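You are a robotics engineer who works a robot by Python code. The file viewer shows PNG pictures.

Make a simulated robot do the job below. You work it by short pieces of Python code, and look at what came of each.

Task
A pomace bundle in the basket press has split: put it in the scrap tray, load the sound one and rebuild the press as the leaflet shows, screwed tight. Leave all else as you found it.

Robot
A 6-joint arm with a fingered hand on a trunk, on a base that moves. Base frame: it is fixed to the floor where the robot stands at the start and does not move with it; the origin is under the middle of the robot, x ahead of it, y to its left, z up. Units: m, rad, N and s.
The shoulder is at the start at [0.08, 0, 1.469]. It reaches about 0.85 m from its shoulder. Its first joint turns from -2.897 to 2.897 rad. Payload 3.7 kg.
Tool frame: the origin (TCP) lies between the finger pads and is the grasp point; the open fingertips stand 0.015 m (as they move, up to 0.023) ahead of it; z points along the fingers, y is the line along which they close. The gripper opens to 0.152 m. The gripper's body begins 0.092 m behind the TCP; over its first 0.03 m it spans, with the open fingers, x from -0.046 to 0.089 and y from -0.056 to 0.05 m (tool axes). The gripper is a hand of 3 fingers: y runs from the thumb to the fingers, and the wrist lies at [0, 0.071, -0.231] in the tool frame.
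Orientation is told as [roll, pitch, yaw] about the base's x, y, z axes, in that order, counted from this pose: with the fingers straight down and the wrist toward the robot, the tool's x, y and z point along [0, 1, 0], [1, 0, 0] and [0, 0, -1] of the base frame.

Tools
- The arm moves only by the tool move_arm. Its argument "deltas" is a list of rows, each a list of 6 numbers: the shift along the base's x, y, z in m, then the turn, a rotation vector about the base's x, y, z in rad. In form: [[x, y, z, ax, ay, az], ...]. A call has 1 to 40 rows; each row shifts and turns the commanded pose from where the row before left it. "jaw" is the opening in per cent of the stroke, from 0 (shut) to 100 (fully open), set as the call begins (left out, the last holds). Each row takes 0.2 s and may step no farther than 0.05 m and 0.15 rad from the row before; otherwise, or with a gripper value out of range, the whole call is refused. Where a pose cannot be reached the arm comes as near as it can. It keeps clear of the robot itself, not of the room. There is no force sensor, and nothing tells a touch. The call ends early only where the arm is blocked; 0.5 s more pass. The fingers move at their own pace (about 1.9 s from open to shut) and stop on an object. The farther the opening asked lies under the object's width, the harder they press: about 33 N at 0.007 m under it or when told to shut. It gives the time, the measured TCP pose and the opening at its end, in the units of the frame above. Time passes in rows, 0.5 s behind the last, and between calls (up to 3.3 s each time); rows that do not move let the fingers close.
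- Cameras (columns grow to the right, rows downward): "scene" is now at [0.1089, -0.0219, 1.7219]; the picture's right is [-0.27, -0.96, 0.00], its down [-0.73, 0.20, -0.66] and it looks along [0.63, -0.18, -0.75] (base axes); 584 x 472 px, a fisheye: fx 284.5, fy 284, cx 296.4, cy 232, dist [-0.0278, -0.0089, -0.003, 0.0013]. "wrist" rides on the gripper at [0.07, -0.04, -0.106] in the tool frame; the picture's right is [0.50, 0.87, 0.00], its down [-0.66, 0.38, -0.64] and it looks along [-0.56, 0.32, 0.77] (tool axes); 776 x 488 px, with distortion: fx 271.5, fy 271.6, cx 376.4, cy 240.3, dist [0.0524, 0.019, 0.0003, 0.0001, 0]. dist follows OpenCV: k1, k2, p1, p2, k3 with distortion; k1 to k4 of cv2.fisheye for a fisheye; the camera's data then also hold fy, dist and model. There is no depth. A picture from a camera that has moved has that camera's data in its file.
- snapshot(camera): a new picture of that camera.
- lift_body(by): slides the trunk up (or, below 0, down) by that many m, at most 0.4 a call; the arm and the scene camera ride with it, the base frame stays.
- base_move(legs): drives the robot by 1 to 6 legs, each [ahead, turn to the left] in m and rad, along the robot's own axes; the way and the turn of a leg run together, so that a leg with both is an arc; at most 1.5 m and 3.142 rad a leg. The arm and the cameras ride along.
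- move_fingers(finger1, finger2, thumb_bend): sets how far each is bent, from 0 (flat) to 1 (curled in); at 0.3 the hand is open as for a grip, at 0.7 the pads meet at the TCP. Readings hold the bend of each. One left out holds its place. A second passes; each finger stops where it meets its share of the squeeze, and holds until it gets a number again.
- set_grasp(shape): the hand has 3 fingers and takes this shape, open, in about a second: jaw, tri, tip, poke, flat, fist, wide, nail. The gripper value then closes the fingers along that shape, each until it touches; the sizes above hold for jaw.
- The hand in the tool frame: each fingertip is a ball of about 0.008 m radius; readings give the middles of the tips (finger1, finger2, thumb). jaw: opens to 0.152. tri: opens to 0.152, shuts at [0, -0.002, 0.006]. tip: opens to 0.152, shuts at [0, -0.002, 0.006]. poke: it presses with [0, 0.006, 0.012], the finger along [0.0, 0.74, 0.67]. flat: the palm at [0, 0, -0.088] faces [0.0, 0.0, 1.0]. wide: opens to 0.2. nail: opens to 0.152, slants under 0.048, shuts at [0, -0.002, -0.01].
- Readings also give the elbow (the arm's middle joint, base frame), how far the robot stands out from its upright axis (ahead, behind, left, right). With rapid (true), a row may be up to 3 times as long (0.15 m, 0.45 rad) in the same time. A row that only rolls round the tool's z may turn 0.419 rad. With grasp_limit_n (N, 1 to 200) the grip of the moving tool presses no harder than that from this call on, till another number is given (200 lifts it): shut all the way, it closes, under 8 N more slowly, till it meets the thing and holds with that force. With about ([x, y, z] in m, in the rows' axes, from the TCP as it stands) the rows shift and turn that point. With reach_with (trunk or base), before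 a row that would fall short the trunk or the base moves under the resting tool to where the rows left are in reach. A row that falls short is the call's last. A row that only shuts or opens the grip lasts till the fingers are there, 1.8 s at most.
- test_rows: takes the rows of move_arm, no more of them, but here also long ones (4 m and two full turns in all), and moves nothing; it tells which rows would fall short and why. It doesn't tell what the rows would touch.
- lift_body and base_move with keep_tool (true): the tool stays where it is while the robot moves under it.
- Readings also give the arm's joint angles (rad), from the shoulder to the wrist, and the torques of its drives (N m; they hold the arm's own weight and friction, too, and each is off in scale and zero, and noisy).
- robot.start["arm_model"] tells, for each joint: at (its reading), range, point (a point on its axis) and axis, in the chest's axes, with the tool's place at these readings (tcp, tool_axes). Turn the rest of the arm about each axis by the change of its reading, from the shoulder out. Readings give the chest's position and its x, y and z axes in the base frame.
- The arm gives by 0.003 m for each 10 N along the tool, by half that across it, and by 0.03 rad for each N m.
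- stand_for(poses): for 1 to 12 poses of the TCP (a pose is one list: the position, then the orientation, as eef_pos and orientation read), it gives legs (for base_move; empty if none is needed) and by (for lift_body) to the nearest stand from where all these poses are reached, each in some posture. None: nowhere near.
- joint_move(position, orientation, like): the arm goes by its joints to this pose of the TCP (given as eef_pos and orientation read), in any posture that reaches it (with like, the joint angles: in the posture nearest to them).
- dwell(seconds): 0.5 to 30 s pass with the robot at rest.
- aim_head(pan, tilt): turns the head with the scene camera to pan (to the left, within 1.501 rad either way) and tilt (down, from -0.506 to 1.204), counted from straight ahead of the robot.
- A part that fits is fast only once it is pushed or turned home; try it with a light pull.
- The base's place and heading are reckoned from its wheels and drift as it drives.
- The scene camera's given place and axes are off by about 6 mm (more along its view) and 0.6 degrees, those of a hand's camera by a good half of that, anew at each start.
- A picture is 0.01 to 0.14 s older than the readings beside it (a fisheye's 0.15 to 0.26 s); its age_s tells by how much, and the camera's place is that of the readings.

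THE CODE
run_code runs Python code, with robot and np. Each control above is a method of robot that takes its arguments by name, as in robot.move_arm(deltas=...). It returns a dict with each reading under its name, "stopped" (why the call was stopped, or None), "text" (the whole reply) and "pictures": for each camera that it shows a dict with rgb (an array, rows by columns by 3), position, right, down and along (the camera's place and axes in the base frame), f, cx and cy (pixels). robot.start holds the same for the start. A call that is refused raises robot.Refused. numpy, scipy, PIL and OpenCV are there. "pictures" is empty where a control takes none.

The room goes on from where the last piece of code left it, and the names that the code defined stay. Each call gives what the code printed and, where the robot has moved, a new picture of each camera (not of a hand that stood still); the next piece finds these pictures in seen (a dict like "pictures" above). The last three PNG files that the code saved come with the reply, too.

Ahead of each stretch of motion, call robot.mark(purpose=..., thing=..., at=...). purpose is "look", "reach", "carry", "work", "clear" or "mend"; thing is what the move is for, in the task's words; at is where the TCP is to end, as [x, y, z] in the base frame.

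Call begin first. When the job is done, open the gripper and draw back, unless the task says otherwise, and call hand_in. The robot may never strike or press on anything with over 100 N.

Request:
begin()

```text
The code runs in /workdir/runs/start0.
time_s: 0.0
eef_pos: [0.3266, 0.0342, 0.7967]
orientation: [0.0, 0.001, 0.0]
grip_width: 0.1516
shape: jaw
bend: [0.3, 0.3, 0.3]
fingertips: [[0.0737, 0.0423, 0.0064], [-0.0735, 0.0416, 0.0058], [0.0002, -0.083, 0.006]]
joint angles: [-0.108, 0.127, 0.0, 1.164, 0.075, -1.984, 0.113]
joint torques: [-0.12, 7.15, 0.51, 2.62, 0.11, -0.5, 0.0]
elbow: [0.1592, 0.0075, 1.134]
trunk travel left (down, up): [-0.829, 0.011]
robot x, y, heading: [0.0014, 0.0003, 0.001]
stands out: [0.452, 0.268, 0.304, 0.304]
chest position: [-0.0006, -0.0006, 1.4688]
chest axes: [[1.0, 0.0, 0.0], [0.0, 1.0, 0.0], [0.0, 0.0, 1.0]]
head pan, tilt: [-0.271, 0.853]
at 0 s; pictures: scene, wrist
```

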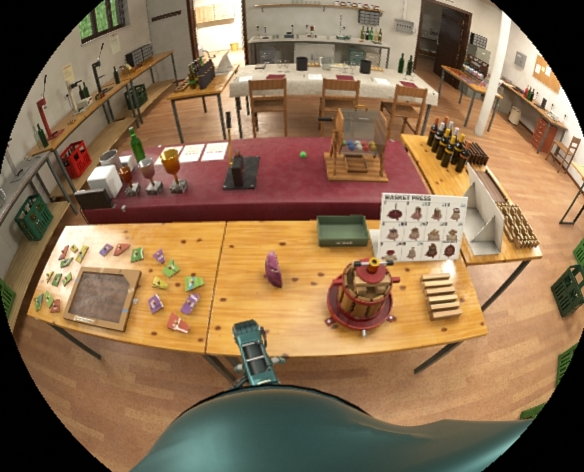

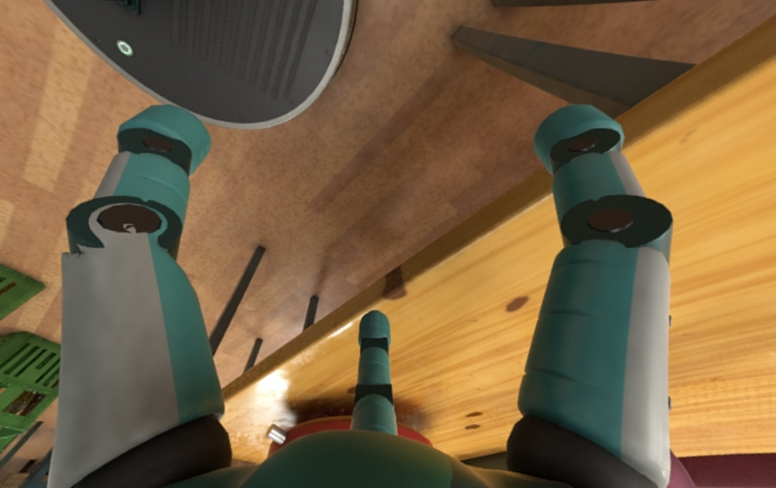

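```python
import numpy as np, cv2
from PIL import Image
print(robot.start.keys())
for k,v in robot.start.items():
    if k not in('pictures','text'): print(k,v)
p=robot.start['pictures']
for c in p:
    print(c,{k:(v if k!='rgb' else v.shape) for k,v in p[c].items()})
def crop(pic,box,s,name):
    im=Image.fromarray(pic['rgb']).crop(box)
    im=im.resize((int(im.width*s),int(im.height*s)),Image.BICUBIC); im.save(name)
crop(p['scene'],(300,180,490,350),6,'a.png')
crop(p['scene'],(370,185,475,270),10,'b.png')
```

```text
dict_keys(['stopped', 'text', 'time_s', 'eef_pos', 'orientation', 'grip_width', 'shape', 'bend', 'fingertips', 'joint angles', 'joint torques', 'elbow', 'trunk travel left (down, up)', 'robot x, y, heading', 'stands out', 'chest position', 'chest axes', 'head pan, tilt', 'pictures', 'arm_model'])
stopped None
time_s 0.0
eef_pos [0.3266, 0.0342, 0.7967]
orientation [0.0, 0.001, 0.0]
grip_width 0.1516
shape jaw
bend [0.3, 0.3, 0.3]
fingertips [[0.0737, 0.0423, 0.0064], [-0.0735, 0.0416, 0.0058], [0.0002, -0.083, 0.006]]
joint angles [-0.108, 0.127, 0.0, 1.164, 0.075, -1.984, 0.113]
joint torques [-0.12, 7.15, 0.51, 2.62, 0.11, -0.5, 0.0]
elbow [0.1592, 0.0075, 1.134]
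trunk travel left (down, up) [-0.829, 0.011]
robot x, y, heading [0.0014, 0.0003, 0.001]
stands out [0.452, 0.268, 0.304, 0.304]
chest position [-0.0006, -0.0006, 1.4688]
chest axes [[1.0, 0.0, 0.0], [0.0, 1.0, 0.0], [0.0, 0.0, 1.0]]
head pan, tilt [-0.271, 0.853]
arm_model {'at': [-0.10751, 0.12723, 0.0, 1.16344, 0.07557, -1.98479, 0.11292], 'range': [[-2.86234, 2.86234], [-1.15192, 2.16421], [0.0, 0.0], [0.03491, 2.56563], [-2.86234, 2.86234], [-2.00713, 0.95993], [-3.00197, 3.00197]], 'point': [[0.08, 0.0, 0.0983], [0.08, 0.0, 0.0001], [0.0929, 0.0014, -0.1015], [0.1576, 0.0084, -0.334], [0.228, 0.016, -0.3909], [0.3981, 0.0343, -0.4401], [0.3531, 0.0343, -0.4937]], 'axis': [[0.0, 0.0, -1.0], [0.1072, -0.9942, 0.0], [0.0, 0.0, 0.0], [0.1072, -0.9942, 0.0], [0.9555, 0.1031, -0.2765], [0.0862, -0.9936, -0.0725], [-0.6428, 0.0001, -0.7661]], 'slides': [False, False, False, False, False, False, False], 'tcp': [0.3274, 0.0343, -0.6706], 'tool_axes': [[0.0001, 1.0, 0.0001], [1.0, -0.0001, 0.0], [0.0, 0.0001, -1.0]]}
scene {'position': array([ 0.1089, -0.0219,  1.7219]), 'right': array([-0.2675, -0.9636,  0.    ]), 'down': array([-0.7257,  0.2014, -0.6578]), 'along': array([ 0.6338, -0.1759, -0.7532]), 'f': 284.5, 'cx': 296.4, 'cy': 232.0, 'fy': 284.0, 'dist': array([-0.0278, -0.0089, -0.003 ,  0.0013]), 'model': 'fisheye', 'age_s': 0.167, 'rgb': (472, 584, 3)}
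wrist {'position': array([0.2869, 0.1038, 0.9033]), 'right': array([8.658e-01, 5.003e-01, 4.000e-04]), 'down': array([ 0.3825, -0.6623,  0.6443]), 'along': array([ 0.3226, -0.5577, -0.7647]), 'f': 271.5, 'cx': 376.4, 'cy': 240.3, 'fy': 271.6, 'dist': array([0.0524, 0.019 , 0.0003, 0.0001, 0.    ]), 'model': 'radial', 'age_s': 0.022, 'rgb': (488, 776, 3)}
at 0 s; pictures: a.png, b.png
```

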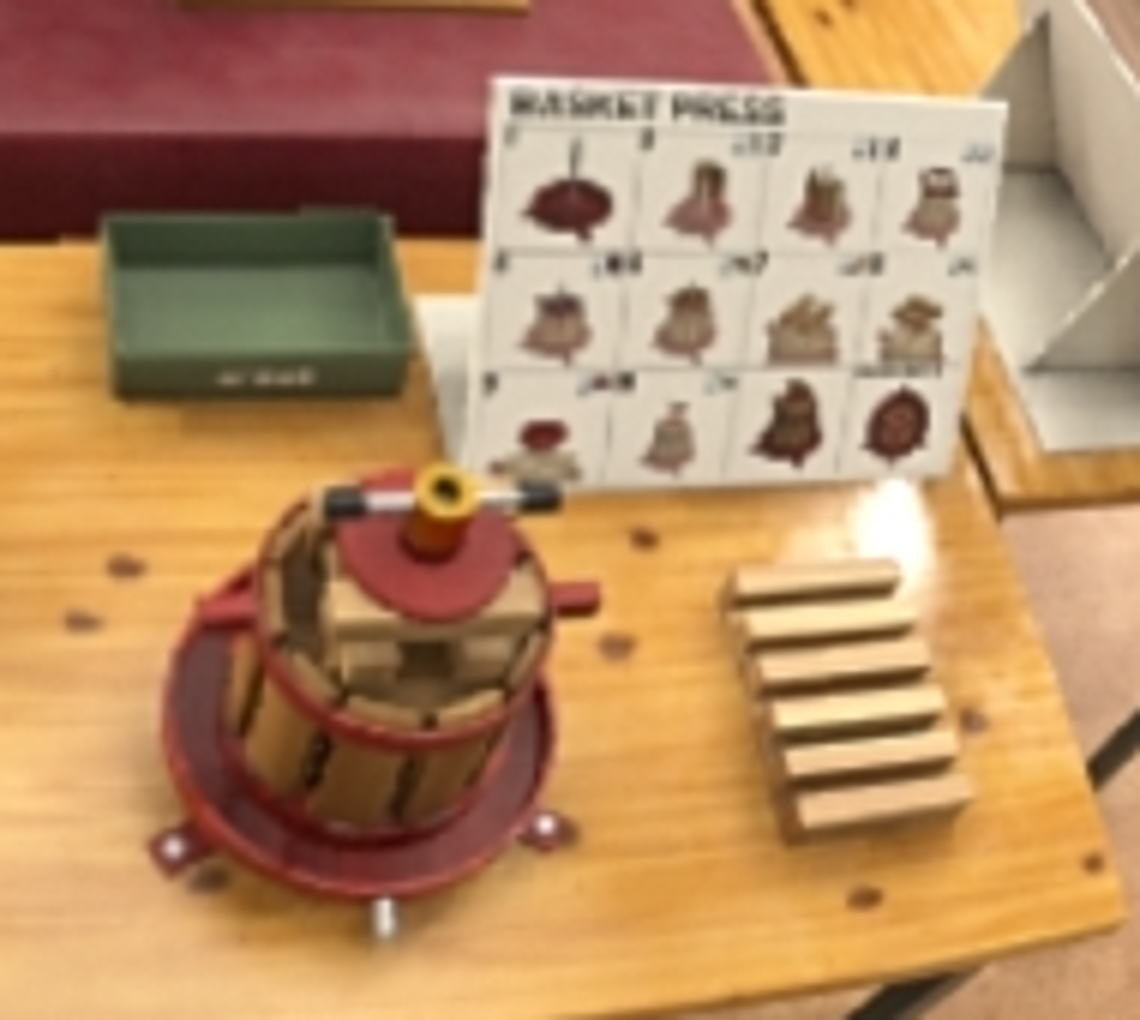

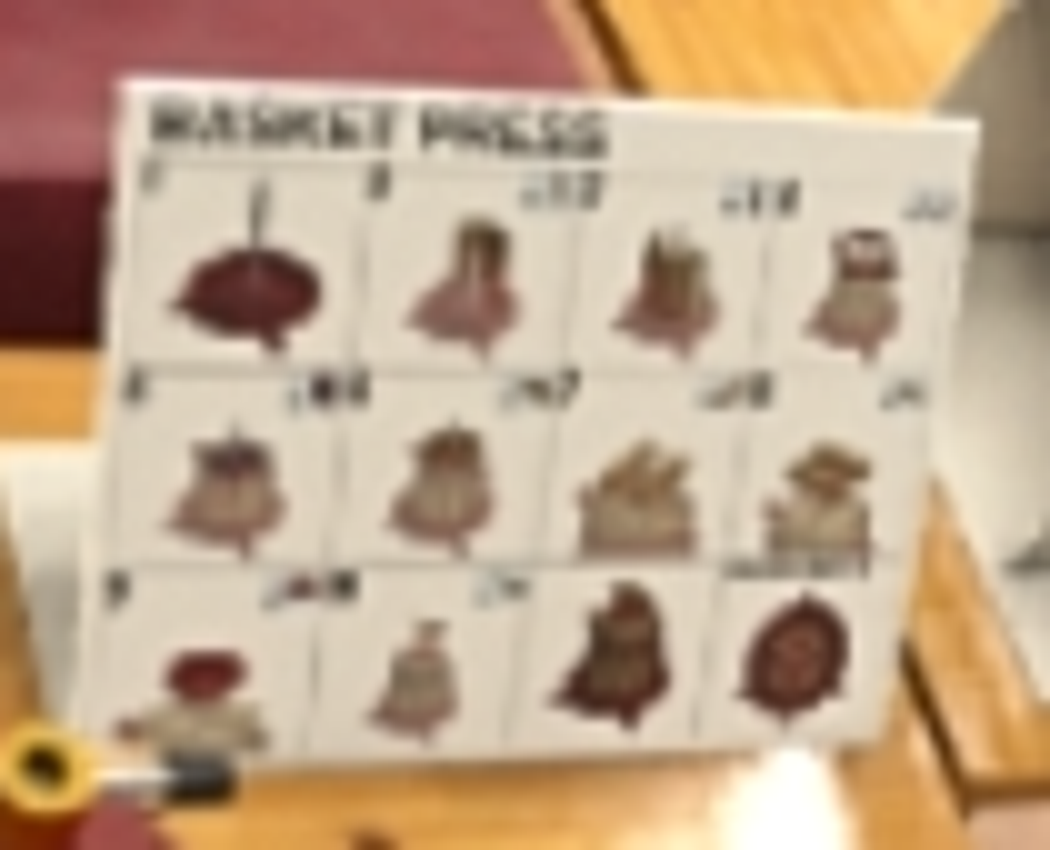

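```python
from scipy.spatial.transform import Rotation as Rot
from scipy.optimize import least_squares
np.set_printoptions(precision=4,suppress=True,linewidth=160)
def KK(p): return np.array([[p['f'],0,p['cx']],[0,p['fy'],p['cy']],[0,0,1.]])
def RR(p):
    R=np.array([p['right'],p['down'],p['along']]).T
    u,s,vt=np.linalg.svd(R); return u@vt
def ray(p,uv):
    uv=np.array(uv,float).reshape(-1,1,2)
    if p['model']=='fisheye': n=cv2.fisheye.undistortPoints(uv,KK(p),np.array(p['dist'],float))
    else: n=cv2.undistortPointsIter(uv,KK(p),np.array(p['dist'],float),None,None,(3,100,1e-9))
    n=n.reshape(-1,2); d=np.c_[n,np.ones(len(n))]; d/=np.linalg.norm(d,axis=1)[:,None]
    d=d@RR(p).T
    return d[0] if len(d)==1 else d
def proj(p,X):
    X=np.array(X,float).reshape(-1,3); c=(X-p['position'])@RR(p)
    if p['model']=='fisheye':
        r=np.hypot(c[:,0],c[:,1]); th=np.arctan2(r,c[:,2]); k=p['dist']
        td=th*(1+k[0]*th**2+k[1]*th**4+k[2]*th**6+k[3]*th**8)
        x=c[:,0]/np.maximum(r,1e-9)*td; y=c[:,1]/np.maximum(r,1e-9)*td
    else:
        z=np.maximum(c[:,2],1e-3); a=c[:,0]/z; b=c[:,1]/z; r2=a*a+b*b; k=p['dist']
        g=1+k[0]*r2+k[1]*r2**2+k[4]*r2**3
        x=a*g+2*k[2]*a*b+k[3]*(r2+2*a*a); y=b*g+k[2]*(r2+2*b*b)+2*k[3]*a*b
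    o=np.c_[x*p['f']+p['cx'],y*p['fy']+p['cy']]
    return o[0] if len(o)==1 else o
def onz(p,uv,z):
    d=np.atleast_2d(ray(p,uv)); t=(z-p['position'][2])/d[:,2]; o=p['position']+d*t[:,None]
    return o[0] if len(o)==1 else o
def tri(obs):
    A=np.zeros((3,3));b=np.zeros(3)
    for p,uv in obs:
        d=ray(p,uv); M=np.eye(3)-np.outer(d,d); A+=M; b+=M@p['position']
    X=np.linalg.solve(A,b)
    return X,[np.round(proj(p,X)-np.array(uv),1) for p,uv in obs]
def view(p,at,fov=20,size=900,name=None,up=(0,0,1),wh=None):
    "virtual pinhole view looking at a point"
    a=np.array(at,float)-p['position']; a/=np.linalg.norm(a)
    r=np.cross(a,up); r/=np.linalg.norm(r); d=np.cross(a,r)
    W,H=wh or (size,size)
    f=W/2/np.tan(np.radians(fov)/2)
    u,v=np.meshgrid(np.arange(W)-W/2,np.arange(H)-H/2)
    X=p['position']+a+(u[...,None]*r+v[...,None]*d)/f
    m=proj(p,X.reshape(-1,3)).reshape(H,W,2).astype(np.float32)
    im=cv2.remap(p['rgb'],m[...,0],m[...,1],cv2.INTER_CUBIC)
    if name: Image.fromarray(im).save(name)
    return dict(rgb=im,position=p['position'],right=r,down=d,along=a,f=f,fy=f,cx=W/2,cy=H/2,dist=np.zeros(5),model='radial')
def ortho(p,z,x0,x1,y0,y1,res=1000,name=None,grid=0.05):
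    "top view: up = +x, left = +y"
    xs=x1-np.arange(int((x1-x0)*res))/res; ys=y1-np.arange(int((y1-y0)*res))/res
    Y,X=np.meshgrid(ys,xs)
    m=proj(p,np.c_[X.ravel(),Y.ravel(),np.full(X.size,z)]).reshape(*X.shape,2).astype(np.float32)
    im=cv2.remap(p['rgb'],m[...,0],m[...,1],cv2.INTER_CUBIC)
    if grid:
        for x in np.arange(np.ceil(x0/grid)*grid,x1,grid):
            r=int(round((x1-x)*res)); cv2.line(im,(0,r),(12,r),(0,0,255),1); cv2.putText(im,'%.2f'%x,(14,r+4),0,0.4,(0,0,255),1)
            for y in np.arange(np.ceil(y0/grid)*grid,y1,grid):
                cv2.drawMarker(im,(int(round((y1-y)*res)),r),(0,120,255),0,6,1)
        for y in np.arange(np.ceil(y0/grid)*grid,y1,grid):
            c=int(round((y1-y)*res)); cv2.putText(im,'%.2f'%y,(c-18,12),0,0.4,(0,0,255),1)
    if name: Image.fromarray(im).save(name)
    return im
S0=p['scene'];W0=p['wrist']
crop(S0,(190,200,370,400),6,'a.png')
crop(W0,(230,200,630,488),2.5,'b.png')
```

```text
at 0 s; pictures: a.png, b.png
```

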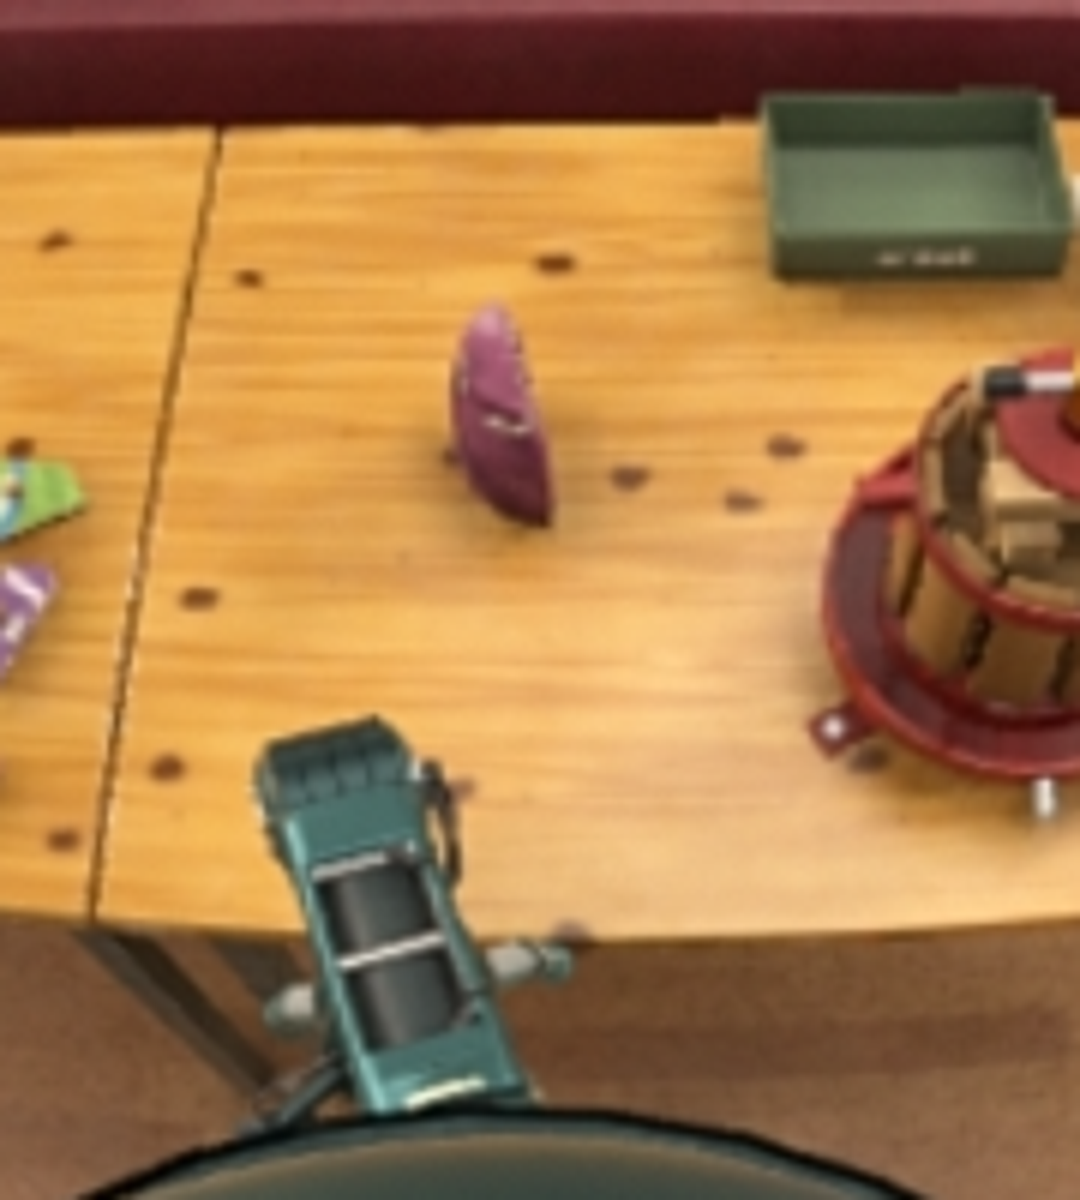

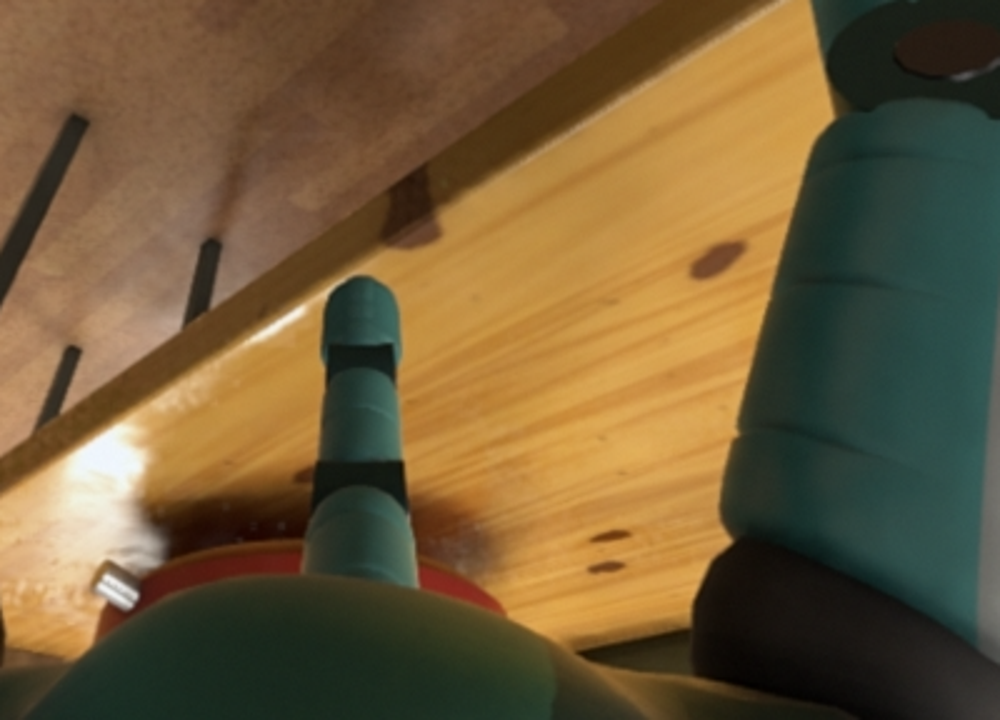

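```python
def cp(uv,off,s): return np.array(uv)/s-0.5+np.array(off)
for a,b in [((570,932),(412,235)),((455,790),(718,260)),((740,500),(610,536)),((785,446),(607,568))]:
    print(tri([(S0,cp(a,(190,200),6)),(W0,cp(b,(230,200),2.5))]))
```

```text
(array([ 0.3954, -0.0568,  0.7468]), [array([-0.5, -0.6]), array([-2.8, -0.8])])
(array([ 0.5   , -0.0121,  0.7473]), [array([-0.4, -0.2]), array([-2.,  0.])])
(array([ 0.6554, -0.2397,  0.7454]), [array([-0.5, -0.3]), array([-1.6, -0.4])])
(array([ 0.6886, -0.2813,  0.7459]), [array([-0.7, -0.4]), array([-2.1, -0.5])])
at 0 s; pictures: none, as the robot has not moved
```

```python
ZT=0.746
_=ortho(S0,ZT,0.3,1.25,-1.05,0.3,900,'a.png')
v=view(S0,(0.55,-0.5,0.85),30,1000,'b.png')
```

```text
at 0 s; pictures: a.png, b.png
```

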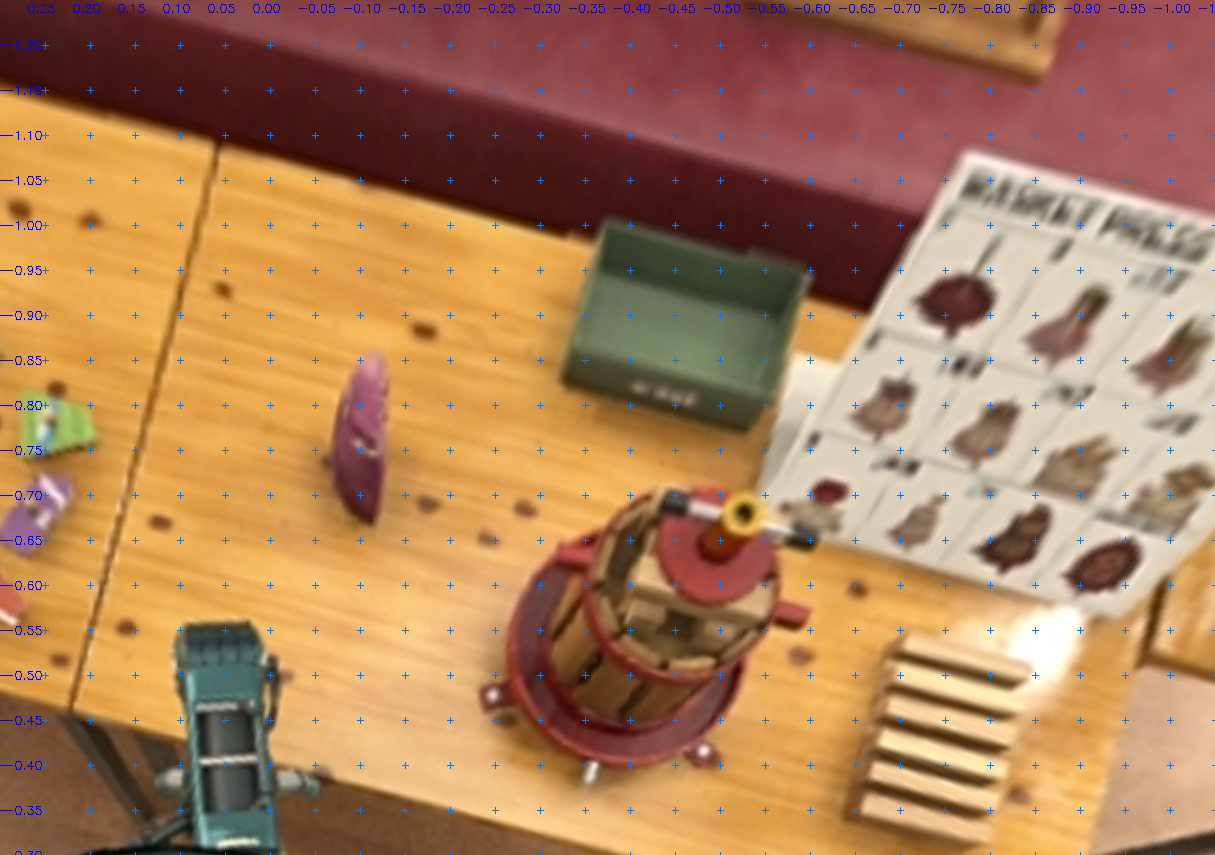

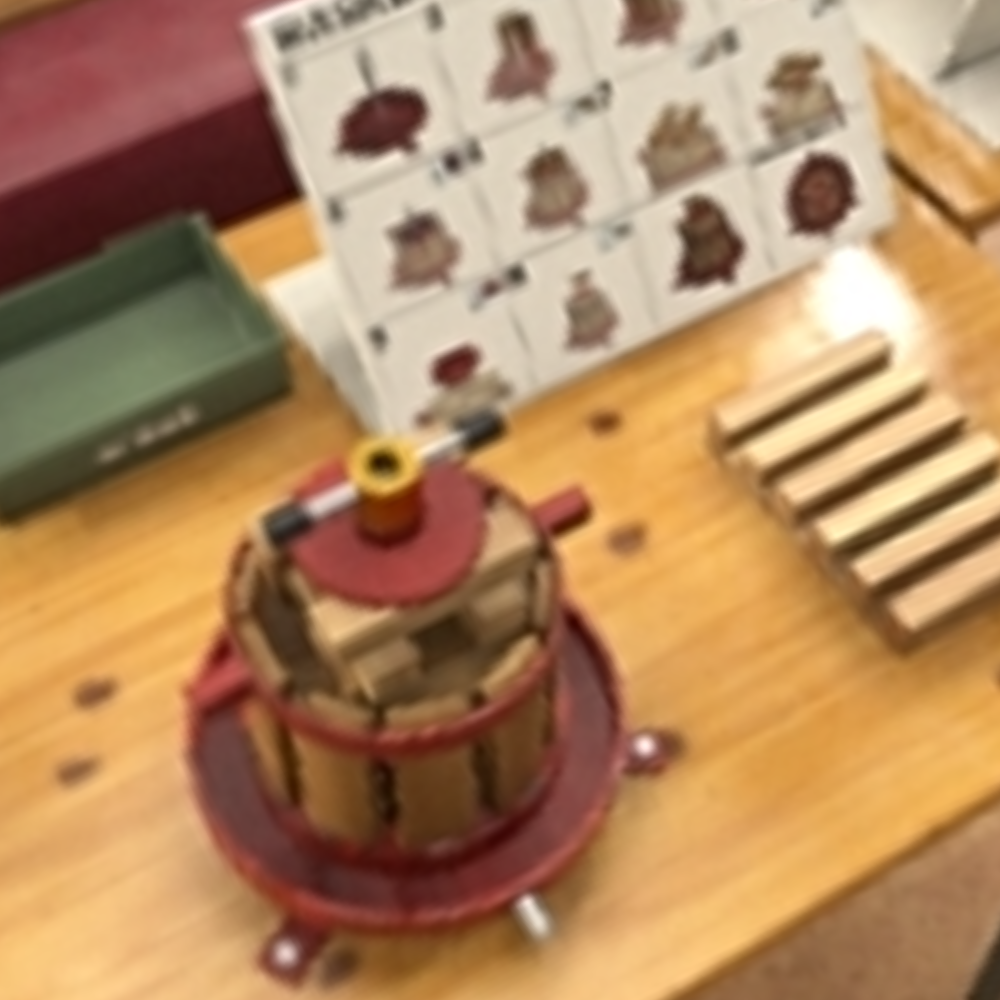

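```python
AM=robot.start['arm_model']
Q0=np.array(AM['at']);PT=np.array(AM['point']);AX=np.array(AM['axis']);RG=np.array(AM['range'])
T0p=np.array(AM['tcp']);T0R=np.array(AM['tool_axes']).T
R0=np.array([[0,1,0],[1,0,0],[0,0,-1.]]).T
IDX=[0,1,3,4,5,6]
def fk(q,full=False):
    R=np.eye(3);t=np.zeros(3);pts=[]
    for i in IDX:
        pts.append(R@PT[i]+t)
        Ri=Rot.from_rotvec(AX[i]/np.linalg.norm(AX[i])*(q[i]-Q0[i])).as_matrix()
        t=R@(PT[i]-Ri@PT[i])+t; R=R@Ri
    if full: return R@T0p+t,R@T0R,pts
    return R@T0p+t,R@T0R
def o2R(o): return Rot.from_euler('xyz',o).as_matrix()@R0
def R2o(R): return Rot.from_matrix(R@R0.T).as_euler('xyz')
def Rz(a): return Rot.from_rotvec([0,0,a]).as_matrix()
def ik(p,R,q0,bounds=True):
    def f(x):
        q=np.zeros(7);q[IDX]=x;a,b=fk(q)
        return np.r_[a-p,0.2*Rot.from_matrix(b@R.T).as_rotvec()]
    lo,hi=RG[IDX,0],RG[IDX,1]
    x0=np.clip(np.array(q0)[IDX],lo+1e-4,hi-1e-4)
    s=least_squares(f,x0,bounds=(lo,hi),xtol=1e-6,ftol=1e-8) if bounds else least_squares(f,np.array(q0)[IDX],method='lm')
    q=np.zeros(7);q[IDX]=s.x
    return q,np.linalg.norm(s.fun)
print(fk(Q0,True))
# sweep of yaw with the hand straight down
for dist,dz in [(0.42,-0.46),(0.46,-0.40),(0.46,-0.30)]:
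    print('dist',dist,'dz',dz)
    for sg in (1,-1):
        q=Q0.copy()
        for yaw in np.arange(0,361,30)*sg:
            q,e=ik(np.array([0.08+dist,0,dz]),Rz(np.radians(yaw))@R0,q,False)
            ok=((q>=RG[:,0])&(q<=RG[:,1])).all()
            print(yaw,np.round(q,2),round(e,4),ok)
```

```text
(array([ 0.3274,  0.0343, -0.6706]), array([[ 0.0001,  1.    ,  0.    ],
       [ 1.    , -0.0001,  0.0001],
       [ 0.0001,  0.    , -1.    ]]), [array([0.08  , 0.    , 0.0983]), array([0.08  , 0.    , 0.0001]), array([ 0.1576,  0.0084, -0.334 ]), array([ 0.228 ,  0.016 , -0.3909]), array([ 0.3981,  0.0343, -0.4401]), array([ 0.3531,  0.0343, -0.4937])])
dist 0.42 dz -0.46
0 [-0.    0.62  0.    1.18  0.   -2.5   0.  ] 0.0 False
30 [-0.07  0.6   0.    1.23 -0.44 -2.43 -0.7 ] 0.0 False
60 [-0.13  0.52  0.    1.37 -0.7  -2.23 -1.26] 0.0 False
90 [-0.17  0.42  0.    1.55 -0.76 -1.97 -1.71] 0.0 True
120 [-0.16  0.32  0.    1.71 -0.65 -1.7  -2.13] 0.0 True
150 [-0.1   0.24  0.    1.83 -0.39 -1.48 -2.6 ] 0.0 True
180 [-0.    0.21  0.    1.88  0.   -1.38 -3.14] 0.0 False
210 [ 0.1   0.24  0.    1.83  0.39 -1.48 -3.68] 0.0 False
240 [ 0.16  0.32  0.    1.71  0.65 -1.7  -4.15] 0.0 False
270 [ 0.17  0.42  0.    1.55  0.76 -1.97 -4.57] 0.0 False
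300 [ 0.13  0.52  0.    1.37  0.7  -2.23 -5.02] 0.0 False
330 [ 0.07  0.6   0.    1.23  0.44 -2.43 -5.59] 0.0 False
360 [-0.    0.62  0.    1.18  0.   -2.5  -6.28] 0.0 False
0 [-0.    0.62  0.    1.18  0.   -2.5   0.  ] 0.0 False
-30 [ 0.07  0.6   0.    1.23  0.44 -2.43  0.7 ] 0.0 False
-60 [ 0.13  0.52  0.    1.37  0.7  -2.23  1.26] 0.0 False
-90 [ 0.17  0.42  0.    1.55  0.76 -1.97  1.71] 0.0 True
-120 [ 0.16  0.32  0.    1.71  0.65 -1.7   2.13] 0.0 True
-150 [ 0.1   0.24  0.    1.83  0.39 -1.48  2.6 ] 0.0 True
-180 [-0.    0.21  0.    1.88  0.   -1.38  3.14] 0.0 False
-210 [-0.1   0.24  0.    1.83 -0.39 -1.48  3.68] 0.0 False
-240 [-0.16  0.32  0.    1.71 -0.65 -1.7   4.15] 0.0 False
-270 [-0.17  0.42  0.    1.55 -0.76 -1.97  4.57] 0.0 False
-300 [-0.13  0.52  0.    1.37 -0.7  -2.23  5.02] 0.0 False
-330 [-0.07  0.6   0.    1.23 -0.44 -2.43  5.59] 0.0 False
-360 [-0.    0.62  0.    1.18  0.   -2.5   6.28] 0.0 False
dist 0.46 dz -0.4
0 [-0.    0.8   0.    1.06  0.   -2.56  0.  ] 0.0 False
30 [-0.07  0.77  0.    1.12 -0.48 -2.48 -0.75] 0.0 False
60 [-0.12  0.69  0.    1.28 -0.75 -2.29 -1.34] 0.0 False
90 [-0.15  0.59  0.    1.48 -0.79 -2.04 -1.8 ] 0.0 False
120 [-0.14  0.49  0.    1.67 -0.66 -1.8  -2.22] 0.0 True
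150 [-0.09  0.41  0.    1.8  -0.38 -1.61 -2.66] 0.0 True
180 [-0.    0.39  0.    1.85  0.   -1.53 -3.14] 0.0 False
210 [ 0.09  0.42  0.    1.8   0.38 -1.61 -3.62] 0.0 False
240 [ 0.14  0.49  0.    1.67  0.66 -1.8  -4.06] 0.0 False
270 [ 0.15  0.59  0.    1.48  0.79 -2.04 -4.48] 0.0 False
300 [ 0.12  0.69  0.    1.28  0.75 -2.29 -4.94] 0.0 False
330 [ 0.07  0.77  0.    1.12  0.48 -2.48 -5.53] 0.0 False
360 [-0.    0.8   0.    1.06  0.   -2.56 -6.28] 0.0 False
0 [-0.    0.8   0.    1.06  0.   -2.56  0.  ] 0.0 False
-30 [ 0.07  0.77  0.    1.12  0.48 -2.48  0.75] 0.0 False
-60 [ 0.12  0.69  0.    1.28  0.75 -2.29  1.34] 0.0 False
-90 [ 0.15  0.59  0.    1.48  0.79 -2.04  1.8 ] 0.0 False
-120 [ 0.14  0.49  0.    1.67  0.66 -1.8   2.22] 0.0 True
-150 [ 0.09  0.42  0.    1.8   0.38 -1.61  2.66] 0.0 True
-180 [-0.    0.39  0.    1.85  0.   -1.53  3.14] 0.0 False
-210 [-0.09  0.41  0.    1.8  -0.38 -1.61  3.62] 0.0 False
-240 [-0.14  0.49  0.    1.67 -0.66 -1.8   4.06] 0.0 False
-270 [-0.15  0.59  0.    1.48 -0.79 -2.04  4.48] 0.0 False
-300 [-0.12  0.69  0.    1.28 -0.75 -2.29  4.94] 0.0 False
-330 [-0.07  0.77  0.    1.12 -0.48 -2.48  5.53] 0.0 False
-360 [-0.    0.8   0.    1.06  0.   -2.56  6.28] 0.0 False
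dist 0.46 dz -0.3
0 [-0.    0.91  0.    1.23  0.   -2.84  0.  ] 0.0 False
30 [-0.07  0.89  0.    1.28 -0.75 -2.71 -1.06] 0.0 False
60 [-0.12  0.82  0.    1.43 -0.97 -2.47 -1.64] 0.0 False
90 [-0.15  0.74  0.    1.62 -0.93 -2.23 -2.06] 0.0 False
120 [-0.14  0.65  0.    1.8  -0.73 -2.03 -2.42] 0.0 False
150 [-0.09  0.6   0.    1.93 -0.4  -1.9  -2.78] 0.0 True
180 [-0.    0.57  0.    1.98  0.   -1.85 -3.14] 0.0 False
210 [ 0.09  0.6   0.    1.93  0.4  -1.9  -3.5 ] 0.0 False
240 [ 0.14  0.65  0.    1.8   0.73 -2.03 -3.86] 0.0 False
270 [ 0.15  0.74  0.    1.62  0.93 -2.23 -4.23] 0.0 False
300 [ 0.12  0.82  0.    1.43  0.97 -2.47 -4.64] 0.0 False
330 [ 0.07  0.89  0.    1.28  0.75 -2.71 -5.22] 0.0 False
360 [-0.    0.91  0.    1.23  0.   -2.84 -6.28] 0.0 False
0 [-0.    0.91  0.    1.23  0.   -2.84  0.  ] 0.0 False
-30 [ 0.07  0.89  0.    1.28  0.75 -2.71  1.06] 0.0 False
-60 [ 0.12  0.82  0.    1.43  0.97 -2.47  1.64] 0.0 False
-90 [ 0.15  0.74  0.    1.62  0.93 -2.23  2.06] 0.0 False
-120 [ 0.14  0.65  0.    1.8   0.73 -2.03  2.42] 0.0 False
-150 [ 0.09  0.6   0.    1.93  0.4  -1.9   2.78] 0.0 True
-180 [-0.    0.57  0.    1.98  0.   -1.85  3.14] 0.0 False
-210 [-0.09  0.6   0.    1.93 -0.4  -1.9   3.5 ] 0.0 False
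-240 [-0.14  0.65  0.    1.8  -0.73 -2.03  3.86] 0.0 False
-270 [-0.15  0.74  0.    1.62 -0.93 -2.23  4.23] 0.0 False
-300 [-0.12  0.82  0.    1.43 -0.97 -2.47  4.64] 0.0 False
-330 [-0.07  0.89  0.    1.28 -0.75 -2.71  5.22] 0.0 False
-360 [-0.    0.91  0.    1.23  0.   -2.84  6.28] 0.0 False
at 0 s; pictures: none, as the robot has not moved
```

```python
im=W0['rgb'].copy()
for z in (0.15,0.25,0.35):
    print(z,onz(W0,[(355,10),(345,60),(310,112),(250,128),(130,85),(45,5),(128,20),(122,47)],z))
print('legs',onz(W0,[(455,40),(262,247),(315,297),(260,340)],0))
print(onz(S0,[(415,372),(98,358)],0))
crop(W0,(0,0,400,150),3,'a.png')
R=Rz(np.radians(-14.5))
print(robot.stand_for(poses=[[0.87,-0.43,0.83,0,0,np.pi/2],[0.51,-0.385,1.1,0,0,np.pi/2],[0.73,-0.09,0.8,0,0,np.pi/2]]))
```

```text
0.15 [[ 0.2554  0.0705  0.15  ]
 [ 0.2725 -0.0144  0.15  ]
 [ 0.2417 -0.1581  0.15  ]
 [ 0.1204 -0.2763  0.15  ]
 [-0.131  -0.3227  0.15  ]
 [-0.2484 -0.2507  0.15  ]
 [-0.1282 -0.1902  0.15  ]
 [-0.141  -0.2485  0.15  ]]
0.25 [[ 0.2596  0.0749  0.25  ]
 [ 0.2744  0.0013  0.25  ]
 [ 0.2477 -0.1233  0.25  ]
 [ 0.1425 -0.2259  0.25  ]
 [-0.0755 -0.2661  0.25  ]
 [-0.1773 -0.2037  0.25  ]
 [-0.0731 -0.1511  0.25  ]
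 [-0.0842 -0.2017  0.25  ]]
0.35 [[ 0.2638  0.0793  0.35  ]
 [ 0.2763  0.017   0.35  ]
 [ 0.2537 -0.0885  0.35  ]
 [ 0.1646 -0.1754  0.35  ]
 [-0.02   -0.2094  0.35  ]
 [-0.1063 -0.1566  0.35  ]
 [-0.018  -0.1121  0.35  ]
 [-0.0274 -0.155   0.35  ]]
legs [[ 0.5027  0.1431  0.    ]
 [ 0.2514 -0.8398  0.    ]
 [ 0.5835 -1.0525  0.    ]
 [ 0.4494 -1.6042  0.    ]]
[[ 0.2238 -0.8315  0.    ]
 [ 0.7776  1.2745  0.    ]]
{'stopped': None, 'text': 'legs: None\nby: None', 'legs': None, 'by': None, 'pictures': {}}
at 0 s; pictures: scene, wrist, a.png
```

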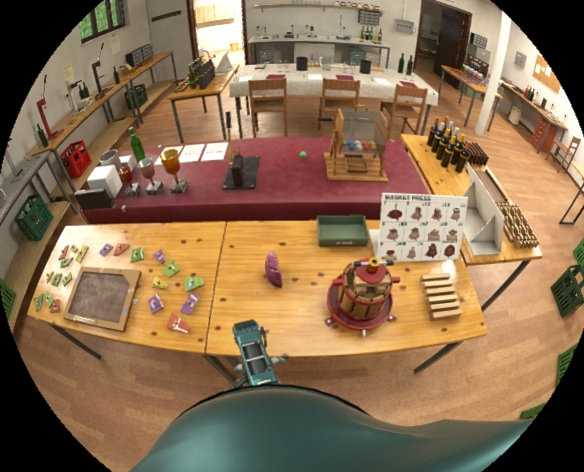

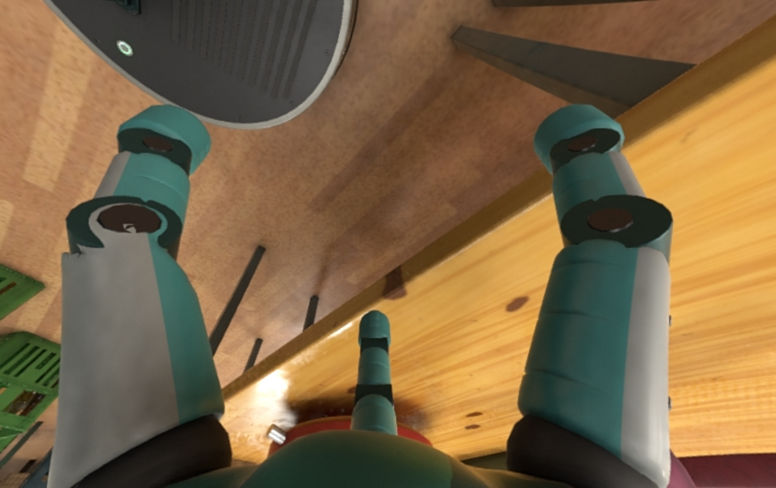

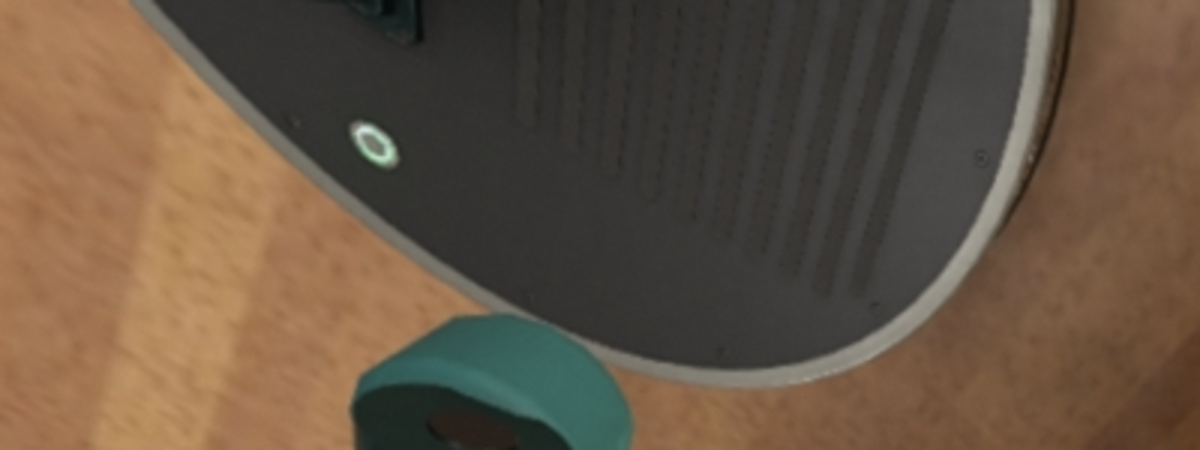

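```python
ST={k:v for k,v in robot.start.items()}
LOG=[]
def upd(r):
    global ST
    for k,v in r.items():
        if k!='pictures': ST[k]=v
    if r.get('stopped'): print('STOPPED:',r['stopped'])
    LOG.append(r)
    return r
def pose(): return np.array(ST['eef_pos']),o2R(ST['orientation'])
def chest(): return np.array(ST['chest position']),np.array(ST['chest axes']).T
def qnow(): return np.array(ST['joint angles'])
def wfk(q,ch=None):
    c,C=ch or chest(); p,R,pts=fk(q,True); return c+C@p,C@R,[c+C@x for x in pts]
def wik(p,R,q0=None,ch=None,bounds=True):
    c,C=ch or chest(); return ik(C.T@(np.array(p)-c),C.T@R,qnow() if q0 is None else q0,bounds)
def rv(Ra,Rb): return Rot.from_matrix(Rb@Ra.T).as_rotvec()
def resample(P,Rs,v=0.04,w=0.12,ease=True):
    "dense poses -> rows, with ease in and out"
    d=[max(np.linalg.norm(P[i+1]-P[i])/v,np.linalg.norm(rv(Rs[i],Rs[i+1]))/w)+1e-9 for i in range(len(P)-1)]
    s=np.r_[0,np.cumsum(d)];L=s[-1]
    if ease and L>2:
        n=int(np.ceil(L+1.0)); wts=np.ones(n); wts[0]=wts[-1]=0.5
    else: n=max(1,int(np.ceil(L-1e-6))); wts=np.ones(n)
    ss=np.cumsum(wts)/wts.sum()*L
    out=[]
    for x in ss:
        i=min(np.searchsorted(s,x,'right')-1,len(d)-1); f=min((x-s[i])/d[i],1)
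        out.append((P[i]+f*(P[i+1]-P[i]),Rot.from_rotvec(f*rv(Rs[i],Rs[i+1])).as_matrix()@Rs[i]))
    return out
def torows(start,poses):
    rows=[];p,R=start
    for a,b in poses:
        rows.append(list(map(float,np.r_[a-p,rv(R,b)]))); p,R=a,b
    return rows
def jpath(qs,n=30):
    P=[];Rs=[]
    for a,b in zip(qs[:-1],qs[1:]):
        for t in np.linspace(0,1,n):
            p,R,_=wfk(a+(b-a)*t);P.append(p);Rs.append(R)
    return P,Rs
def check(poses,q0=None,ch=None,show=False):
    q=qnow() if q0 is None else q0; worst=9;out=[]
    for p,R in poses:
        q,e=wik(p,R,q,ch); m=np.min(np.minimum(q-RG[:,0],RG[:,1]-q)[IDX]); worst=min(worst,m); out.append(e)
        if show: print(np.round(p,3),np.round(np.degrees(R2o(R))),np.round(q,2),round(e,4),'elbow',np.round(wfk(q,ch)[2][2],2))
    return q,max(out),worst
CAMP=np.array([0.07,-0.04,-0.106])
_p,_R=pose(); CAMR=_R.T@RR(W0); print(CAMR, _R.T@(W0['position']-_p))
# future stand
hd=-0.6; chF=(np.array([0.14,-0.112,1.469]),Rz(hd))
for yaw,tilt in [(60,25),(75,20),(90,10),(90,20),(100,0)]:
    R=Rot.from_rotvec([0,-np.radians(tilt),0]).as_matrix()@Rz(np.radians(yaw))@R0
    q,e=ik(np.array([0.40,0.05,1.10-1.469]),R,Q0)
    p,R,pts=wfk(q,chF)
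    cam=dict(W0);cam.update(position=p+R@CAMP,right=(R@CAMR)[:,0],down=(R@CAMR)[:,1],along=(R@CAMR)[:,2])
    print(yaw,tilt,q,e,p,proj(cam,[(0.51,-0.385,0.98),(0.51,-0.385,0.78),(0.74,-0.78,0.84)]))
```

```text
[[ 0.5003 -0.6623 -0.5577]
 [ 0.8658  0.3818  0.3234]
 [-0.0012 -0.6447  0.7644]] [ 0.0696 -0.0398 -0.1066]
60 25 [-0.3387 -0.1319  0.      2.4169 -0.6922 -2.0071 -1.0449] 0.06946874796430966 [ 0.4925 -0.3151  1.0698] [[ 294.3172  117.9647]
 [ 295.2517 -136.6805]
 [ 226.0722  168.8287]]
75 20 [-0.3769 -0.0574  0.      2.3828 -0.8248 -2.0071 -1.3788] 0.05986229256999933 [ 0.4952 -0.3158  1.0744] [[304.004  107.6814]
 [349.8132 -78.0356]
 [191.3651 155.9936]]
90 10 [-0.3832  0.0417  0.      2.3127 -0.8912 -2.0071 -1.7498] 0.056579839882642945 [ 0.4977 -0.3165  1.0752] [[307.4617 113.4609]
 [366.3835   1.8587]
 [132.7535 148.6297]]
90 20 [-0.4388 -0.0023  0.      2.3768 -0.928  -2.0071 -1.631 ] 0.03420155081826463 [ 0.4978 -0.3089  1.0858] [[307.0837  91.9066]
 [371.8523 -41.2461]
 [158.5611 131.3636]]
100 0 [-0.367   0.122   0.      2.2267 -0.8868 -2.0071 -2.0071] 0.06019845863807445 [ 0.4997 -0.3184  1.0721] [[302.566  122.9933]
 [356.9204  49.7958]
 [ 53.2142 139.9292]]
at 0 s; pictures: none, as the robot has not moved
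```

```python
def feas(dist,dz,R):
    q=np.array([0,0.4,0,1.5,-0.7,-1.9,-1.7])
    q,e=ik(np.array([0.08+dist,0,dz]),R,q,False)
    return e<1e-3 and ((q>=RG[:,0]+0.02)&(q<=RG[:,1]-0.02))[IDX].all(),q
for z in (0.8,0.88,0.95,1.0,1.06,1.12):
    s='z %.2f: '%z
    for dist in (0.3,0.35,0.4,0.45,0.5,0.55):
        ok=[y for y in range(0,180,10) if feas(dist,z-1.48,Rz(np.radians(y))@R0)[0]]
        s+=' d%.2f:%s'%(dist,(ok[0],ok[-1]) if ok else None)
    print(s)
```

```text
z 0.80:  d0.30:(0, 170) d0.35:(40, 170) d0.40:(90, 170) d0.45:(130, 170) d0.50:None d0.55:None
z 0.88:  d0.30:(70, 170) d0.35:(60, 170) d0.40:(0, 170) d0.45:(70, 170) d0.50:(110, 170) d0.55:(170, 170)
z 0.95:  d0.30:(90, 170) d0.35:(80, 170) d0.40:(80, 170) d0.45:(60, 170) d0.50:(70, 170) d0.55:(120, 170)
z 1.00:  d0.30:(100, 170) d0.35:(100, 170) d0.40:(90, 170) d0.45:(80, 170) d0.50:(50, 170) d0.55:(90, 170)
z 1.06:  d0.30:(120, 170) d0.35:(120, 170) d0.40:(110, 170) d0.45:(100, 170) d0.50:(80, 170) d0.55:(70, 170)
z 1.12:  d0.30:(150, 160) d0.35:(140, 160) d0.40:(130, 160) d0.45:(110, 160) d0.50:(100, 160) d0.55:(80, 170)
at 0 s; pictures: none, as the robot has not moved
```

```python
TH=np.radians(-14.5)
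U=np.array([np.cos(TH),np.sin(TH),0]);V=np.array([-np.sin(TH),np.cos(TH),0]);Z=np.array([0,0,1.])
def T(u,v,z): return u*U+v*V+z*Z
def uv_(X): X=np.array(X); return np.stack([X@U,X@V,X[...,2]],-1)
def camat(p,R):
    c=dict(W0);M=R@CAMR;c.update(position=p+R@CAMP,right=M[:,0],down=M[:,1],along=M[:,2]);return c
mask=np.full((488,776),255,np.uint8)
for poly in ([(50,488),(62,250),(115,120),(165,102),(212,135),(190,240),(228,420),(240,470)],[(500,470),(520,400),(555,240),(532,135),(580,100),(625,130),(672,220),(672,488)],[(350,435),(358,312),(390,312),(398,435)],[(230,488),(290,440),(370,428),(450,448),(520,488)]):
    cv2.fillPoly(mask,[np.array(poly)],0)
mask[[0,-1],:]=0;mask[:,[0,-1]]=0
SD=cv2.distanceTransform(mask,cv2.DIST_L2,5)-cv2.distanceTransform(255-mask,cv2.DIST_L2,5)
def clear(px):
    px=np.atleast_2d(px);c=np.clip(px,[0,0],[775,487]);return SD[c[:,1].astype(int),c[:,0].astype(int)]-np.linalg.norm(px-c,axis=1)
LF=np.array([T(0.80+0.2*a,-0.39-0.37*b,0.76+0.165*a) for a in (0,.5,1) for b in (0,.33,.67,1)])
chF=(np.array([0.09,-0.028,1.469]),Rz(-0.6))
PC=np.array([0.51,-0.385,0.0])
HP=np.array([[0.073,0.042,0.01],[-0.073,0.042,0.01],[0,-0.084,0.01],[0.089,-0.05,-0.1],[-0.046,0.05,-0.1],[0,0,-0.09]])
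from scipy.optimize import minimize
rng=np.random.default_rng(0)
def cost(x,pr=False):
    q=np.zeros(7);q[IDX]=x
    p,R,pts=wfk(q,chF);c=camat(p,R)
    px=proj(c,LF);cl=clear(px)
    ar=cv2.contourArea(px[[0,3,11,8]].astype(np.float32))
    pen=np.sum(np.maximum(0,4-cl))*3+1e4*np.sum(np.maximum(0,0.06-np.minimum(q-RG[:,0],RG[:,1]-q)[IDX]))
    hp=np.vstack([p+HP@R.T,pts[4]-0.05*Z,(pts[2]+pts[4])/2-0.05*Z])
    pen+=5e3*np.sum(np.maximum(0,np.minimum(1.05-hp[:,2],0.17-np.linalg.norm((hp-PC)[:,:2],axis=1))))+5e3*np.sum(np.maximum(0,0.99-hp[:,2]))
    d=np.linalg.norm(c['position']-LF.mean(0)); 
    if pr: print(q,p,np.degrees(R2o(R)),'cam',uv_(c['position']),'d',d,'size',np.sqrt(ar),'pen',pen)
    return 1000*d/ max(0.2,((c['position']-LF.mean(0))/d@(-0.65*U+0.76*Z)))**0.5+pen
res=[]
for i in range(40):
    x0=np.array([rng.uniform(0,.6),rng.uniform(.3,1),rng.uniform(.5,1.6),rng.uniform(-1.5,1.5),rng.uniform(-1.8,0),rng.uniform(-2.8,2.8)])
    s=minimize(cost,x0,method='Nelder-Mead',options=dict(maxfev=500));res.append((s.fun,s.x))
res.sort(key=lambda a:a[0])
for f,x in res[:8]: print(round(f));cost(x,True)
```

```text
401
[0.3292 0.9359 0.     0.1694 0.3185 0.3833 2.8007] [ 0.5647 -0.6707  1.0306] [  4.4481  44.222  123.4196] cam [ 0.6372 -0.5209  1.1381] d 0.3992287617576136 size 235.63932334131704 pen 0.0
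419
[ 0.44    0.8218  0.      0.5441  1.2049 -0.0343  1.9161] [ 0.5247 -0.691   1.035 ] [  0.9737  37.5541 123.0559] cam [ 0.6102 -0.5653  1.1444] d 0.4186018432359353 size 234.09362163214362 pen 0.0
429
[ 0.3968  0.6654  0.      0.7973  1.1911 -0.033   1.7175] [ 0.5262 -0.6731  1.0415] [ 17.5732  41.5586 138.1301] cam [ 0.6166 -0.5272  1.1595] d 0.4278794587642829 size 224.6185714161019 pen 0.0
430
[ 0.5082  0.8613  0.      0.4798  1.6232 -0.1539  1.5151] [ 0.5085 -0.7043  1.0395] [ -2.2395  37.4271 123.7707] cam [ 0.5962 -0.5892  1.1458] d 0.42949576902232023 size 228.52993532134548 pen 0.0
432
[ 0.2621  0.6432  0.      0.7554 -2.0781 -0.3961 -0.9252] [ 0.5614 -0.647   1.0501] [-10.3166  51.0824 102.994 ] cam [ 0.6062 -0.4854  1.1389] d 0.4268439708104787 size 212.0612071658376 pen 0.0
445
[ 0.462   0.8078  0.      0.5978  1.6962 -0.6341  0.741 ] [ 0.5848 -0.6716  1.0918] [  46.2757   35.3862 -171.0904] cam [ 0.6872 -0.4934  1.216 ] d 0.4374926299820587 size 205.62821385992459 pen 0.0
446
[ 0.1846  0.9608  0.      0.1149 -0.2208  0.4945  2.6612] [ 0.6544 -0.6208  1.0712] [ 50.7448  36.2578 177.3932] cam [ 0.7426 -0.4084  1.1927] d 0.41851544164851995 size 206.83458870402154 pen 0.0
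449
[ 0.3809  0.9428  0.      0.5825 -0.0095 -0.2679  2.8606] [ 0.5448 -0.7035  1.0958] [ 18.3779  29.9895 138.3441] cam [ 0.6648 -0.5619  1.222 ] d 0.4466994554121977 size 218.23592018123327 pen 0.0
at 0 s; pictures: none, as the robot has not moved
```

```python
PP=np.array([PC+[r*np.cos(a),r*np.sin(a),z] for r,z in ((0.07,1.03),(0.09,0.92),(0.1,0.80)) for a in np.arange(6)*np.pi/3])
qL=np.array([0.26,0.64,0,0.755,-2.08,-0.4,-0.93])
def cost2(x,pr=False):
    q=np.zeros(7);q[IDX]=x
    p,R,pts=wfk(q,chF);c=camat(p,R)
    px=proj(c,PP);cl=clear(px)
    pen=np.sum(np.maximum(0,4-cl))*1+1e4*np.sum(np.maximum(0,0.06-np.minimum(q-RG[:,0],RG[:,1]-q)[IDX]))
    hp=np.vstack([p+HP@R.T,pts[4]-0.05*Z,(pts[2]+pts[4])/2-0.05*Z])
    pen+=5e3*np.sum(np.maximum(0,np.minimum(1.10-hp[:,2],0.17-np.linalg.norm((hp-PC)[:,:2],axis=1))))+5e3*np.sum(np.maximum(0,0.95-hp[:,2]))
    d=np.linalg.norm(c['position']-PC-0.93*Z)
    jd=np.linalg.norm(q-qL)+np.linalg.norm(q-Q0)
    if pr: print(q,p,np.degrees(R2o(R)),'cam',uv_(c['position']),'d',d,'jd',jd,'pen',pen)
    return 1000*d+40*jd+pen
res=[]
for i in range(25):
    x0=np.array([rng.uniform(-.6,.4),rng.uniform(0,.6),rng.uniform(1,2),rng.uniform(-2,0),rng.uniform(-1.8,-.5),rng.uniform(-2,0)])
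    s=minimize(cost2,x0,method='Nelder-Mead',options=dict(maxfev=600));res.append((s.fun,s.x))
res.sort(key=lambda a:a[0])
for f,x in res[:6]: print(round(f));cost2(x,True)
```

```text
527
[ 0.0665 -0.1554  0.      2.3593 -0.8329 -1.7374 -1.4079] [ 0.3485 -0.3537  1.0648] [-35.7151  -0.985   36.0449] cam [ 0.3084 -0.2112  1.1093] d 0.33564527709872805 jd 4.787888497254583 pen 0.0
556
[ 0.4694 -0.2709  0.      2.4142 -0.2545 -1.9467 -1.0401] [ 0.3093 -0.3069  1.0237] [-19.9521 -33.6336   3.6515] cam [ 0.273  -0.1463  1.0646] d 0.35842312815944527 jd 4.929693703928039 pen 0.0
568
[ 0.1526  0.2582  0.      2.128  -0.9225 -1.933  -1.9786] [ 0.3658 -0.4105  1.1043] [-16.0109   7.5871  43.5212] cam [ 0.3598 -0.2791  1.1914] d 0.3501039039717701 jd 5.14135913737397 pen 12.590700149536133
578
[-0.2714  0.2587  0.      1.5195 -1.8691 -1.0583 -1.919 ] [ 0.5265 -0.4382  1.1619] [ 42.956   65.4538 132.204 ] cam [ 0.5496 -0.2214  1.2503] d 0.3237583190122261 jd 4.561053215796144 pen 72.1348934173584
604
[-0.0473  0.4579  0.      1.8091 -1.3344 -1.9467 -1.8443] [ 0.4163 -0.434   1.1491] [-19.734   23.6565  32.9841] cam [ 0.4327 -0.2518  1.2348] d 0.3431816281198032 jd 4.761130866886681 pen 70.77209663391113
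676
[ 0.0837  0.0786  0.      2.0455 -1.1456 -1.5616 -1.6051] [ 0.3589 -0.4494  1.088 ] [-32.9326  22.6369  38.308 ] cam [ 0.3568 -0.2887  1.1504] d 0.3239228562452453 jd 4.497761871807299 pen 172.30837843166262
at 0 s; pictures: none, as the robot has not moved
```

```python
def tips(p,R): return p+HP[:3]@R.T
def run(poses,jaw=None,start=None,**kw):
    rows=torows(start or pose(),poses)
    for i in range(0,len(rows),40):
        a=dict(deltas=rows[i:i+40],**kw)
        if jaw is not None: a['jaw']=jaw
        r=upd(robot.move_arm(**a))
        if r.get('stopped'): break
    p,R=pose(); print('t',ST['time_s'],'at',p,'uv',uv_(p),'err',p-poses[-1][0],np.round(rv(poses[-1][1],R),3),'w',ST['grip_width'],'q',ST['joint angles'],'chest z',ST['chest position'][2])
    return r
qA=np.array([0.07,-0.10,0,2.30,-0.85,-1.72,-1.42])
P,Rs=jpath([qnow(),qA]); ps=resample(P,Rs,0.04,0.13)
print(len(ps),min(tips(*a)[:,2].min() for a in ps), wfk(qA,chF)[0],[np.round(np.linalg.norm((t-PC)[:2]),3) for t in tips(*wfk(qA,chF)[:2])],tips(*wfk(qA,chF)[:2])[:,2])
print(robot.test_rows(deltas=torows(pose(),ps))['text'])
```

```text
13 0.7887741554187675 [ 0.361  -0.3698  1.0658] [np.float64(0.169), np.float64(0.077), np.float64(0.217)] [1.0145 1.1004 1.0583]
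every row is in reach
fingertips at the last pose, as now bent (base frame): [[0.378, -0.072, 1.019], [0.49, -0.11, 1.105], [0.392, -0.21, 1.063]]
at 0 s; pictures: scene, wrist
```

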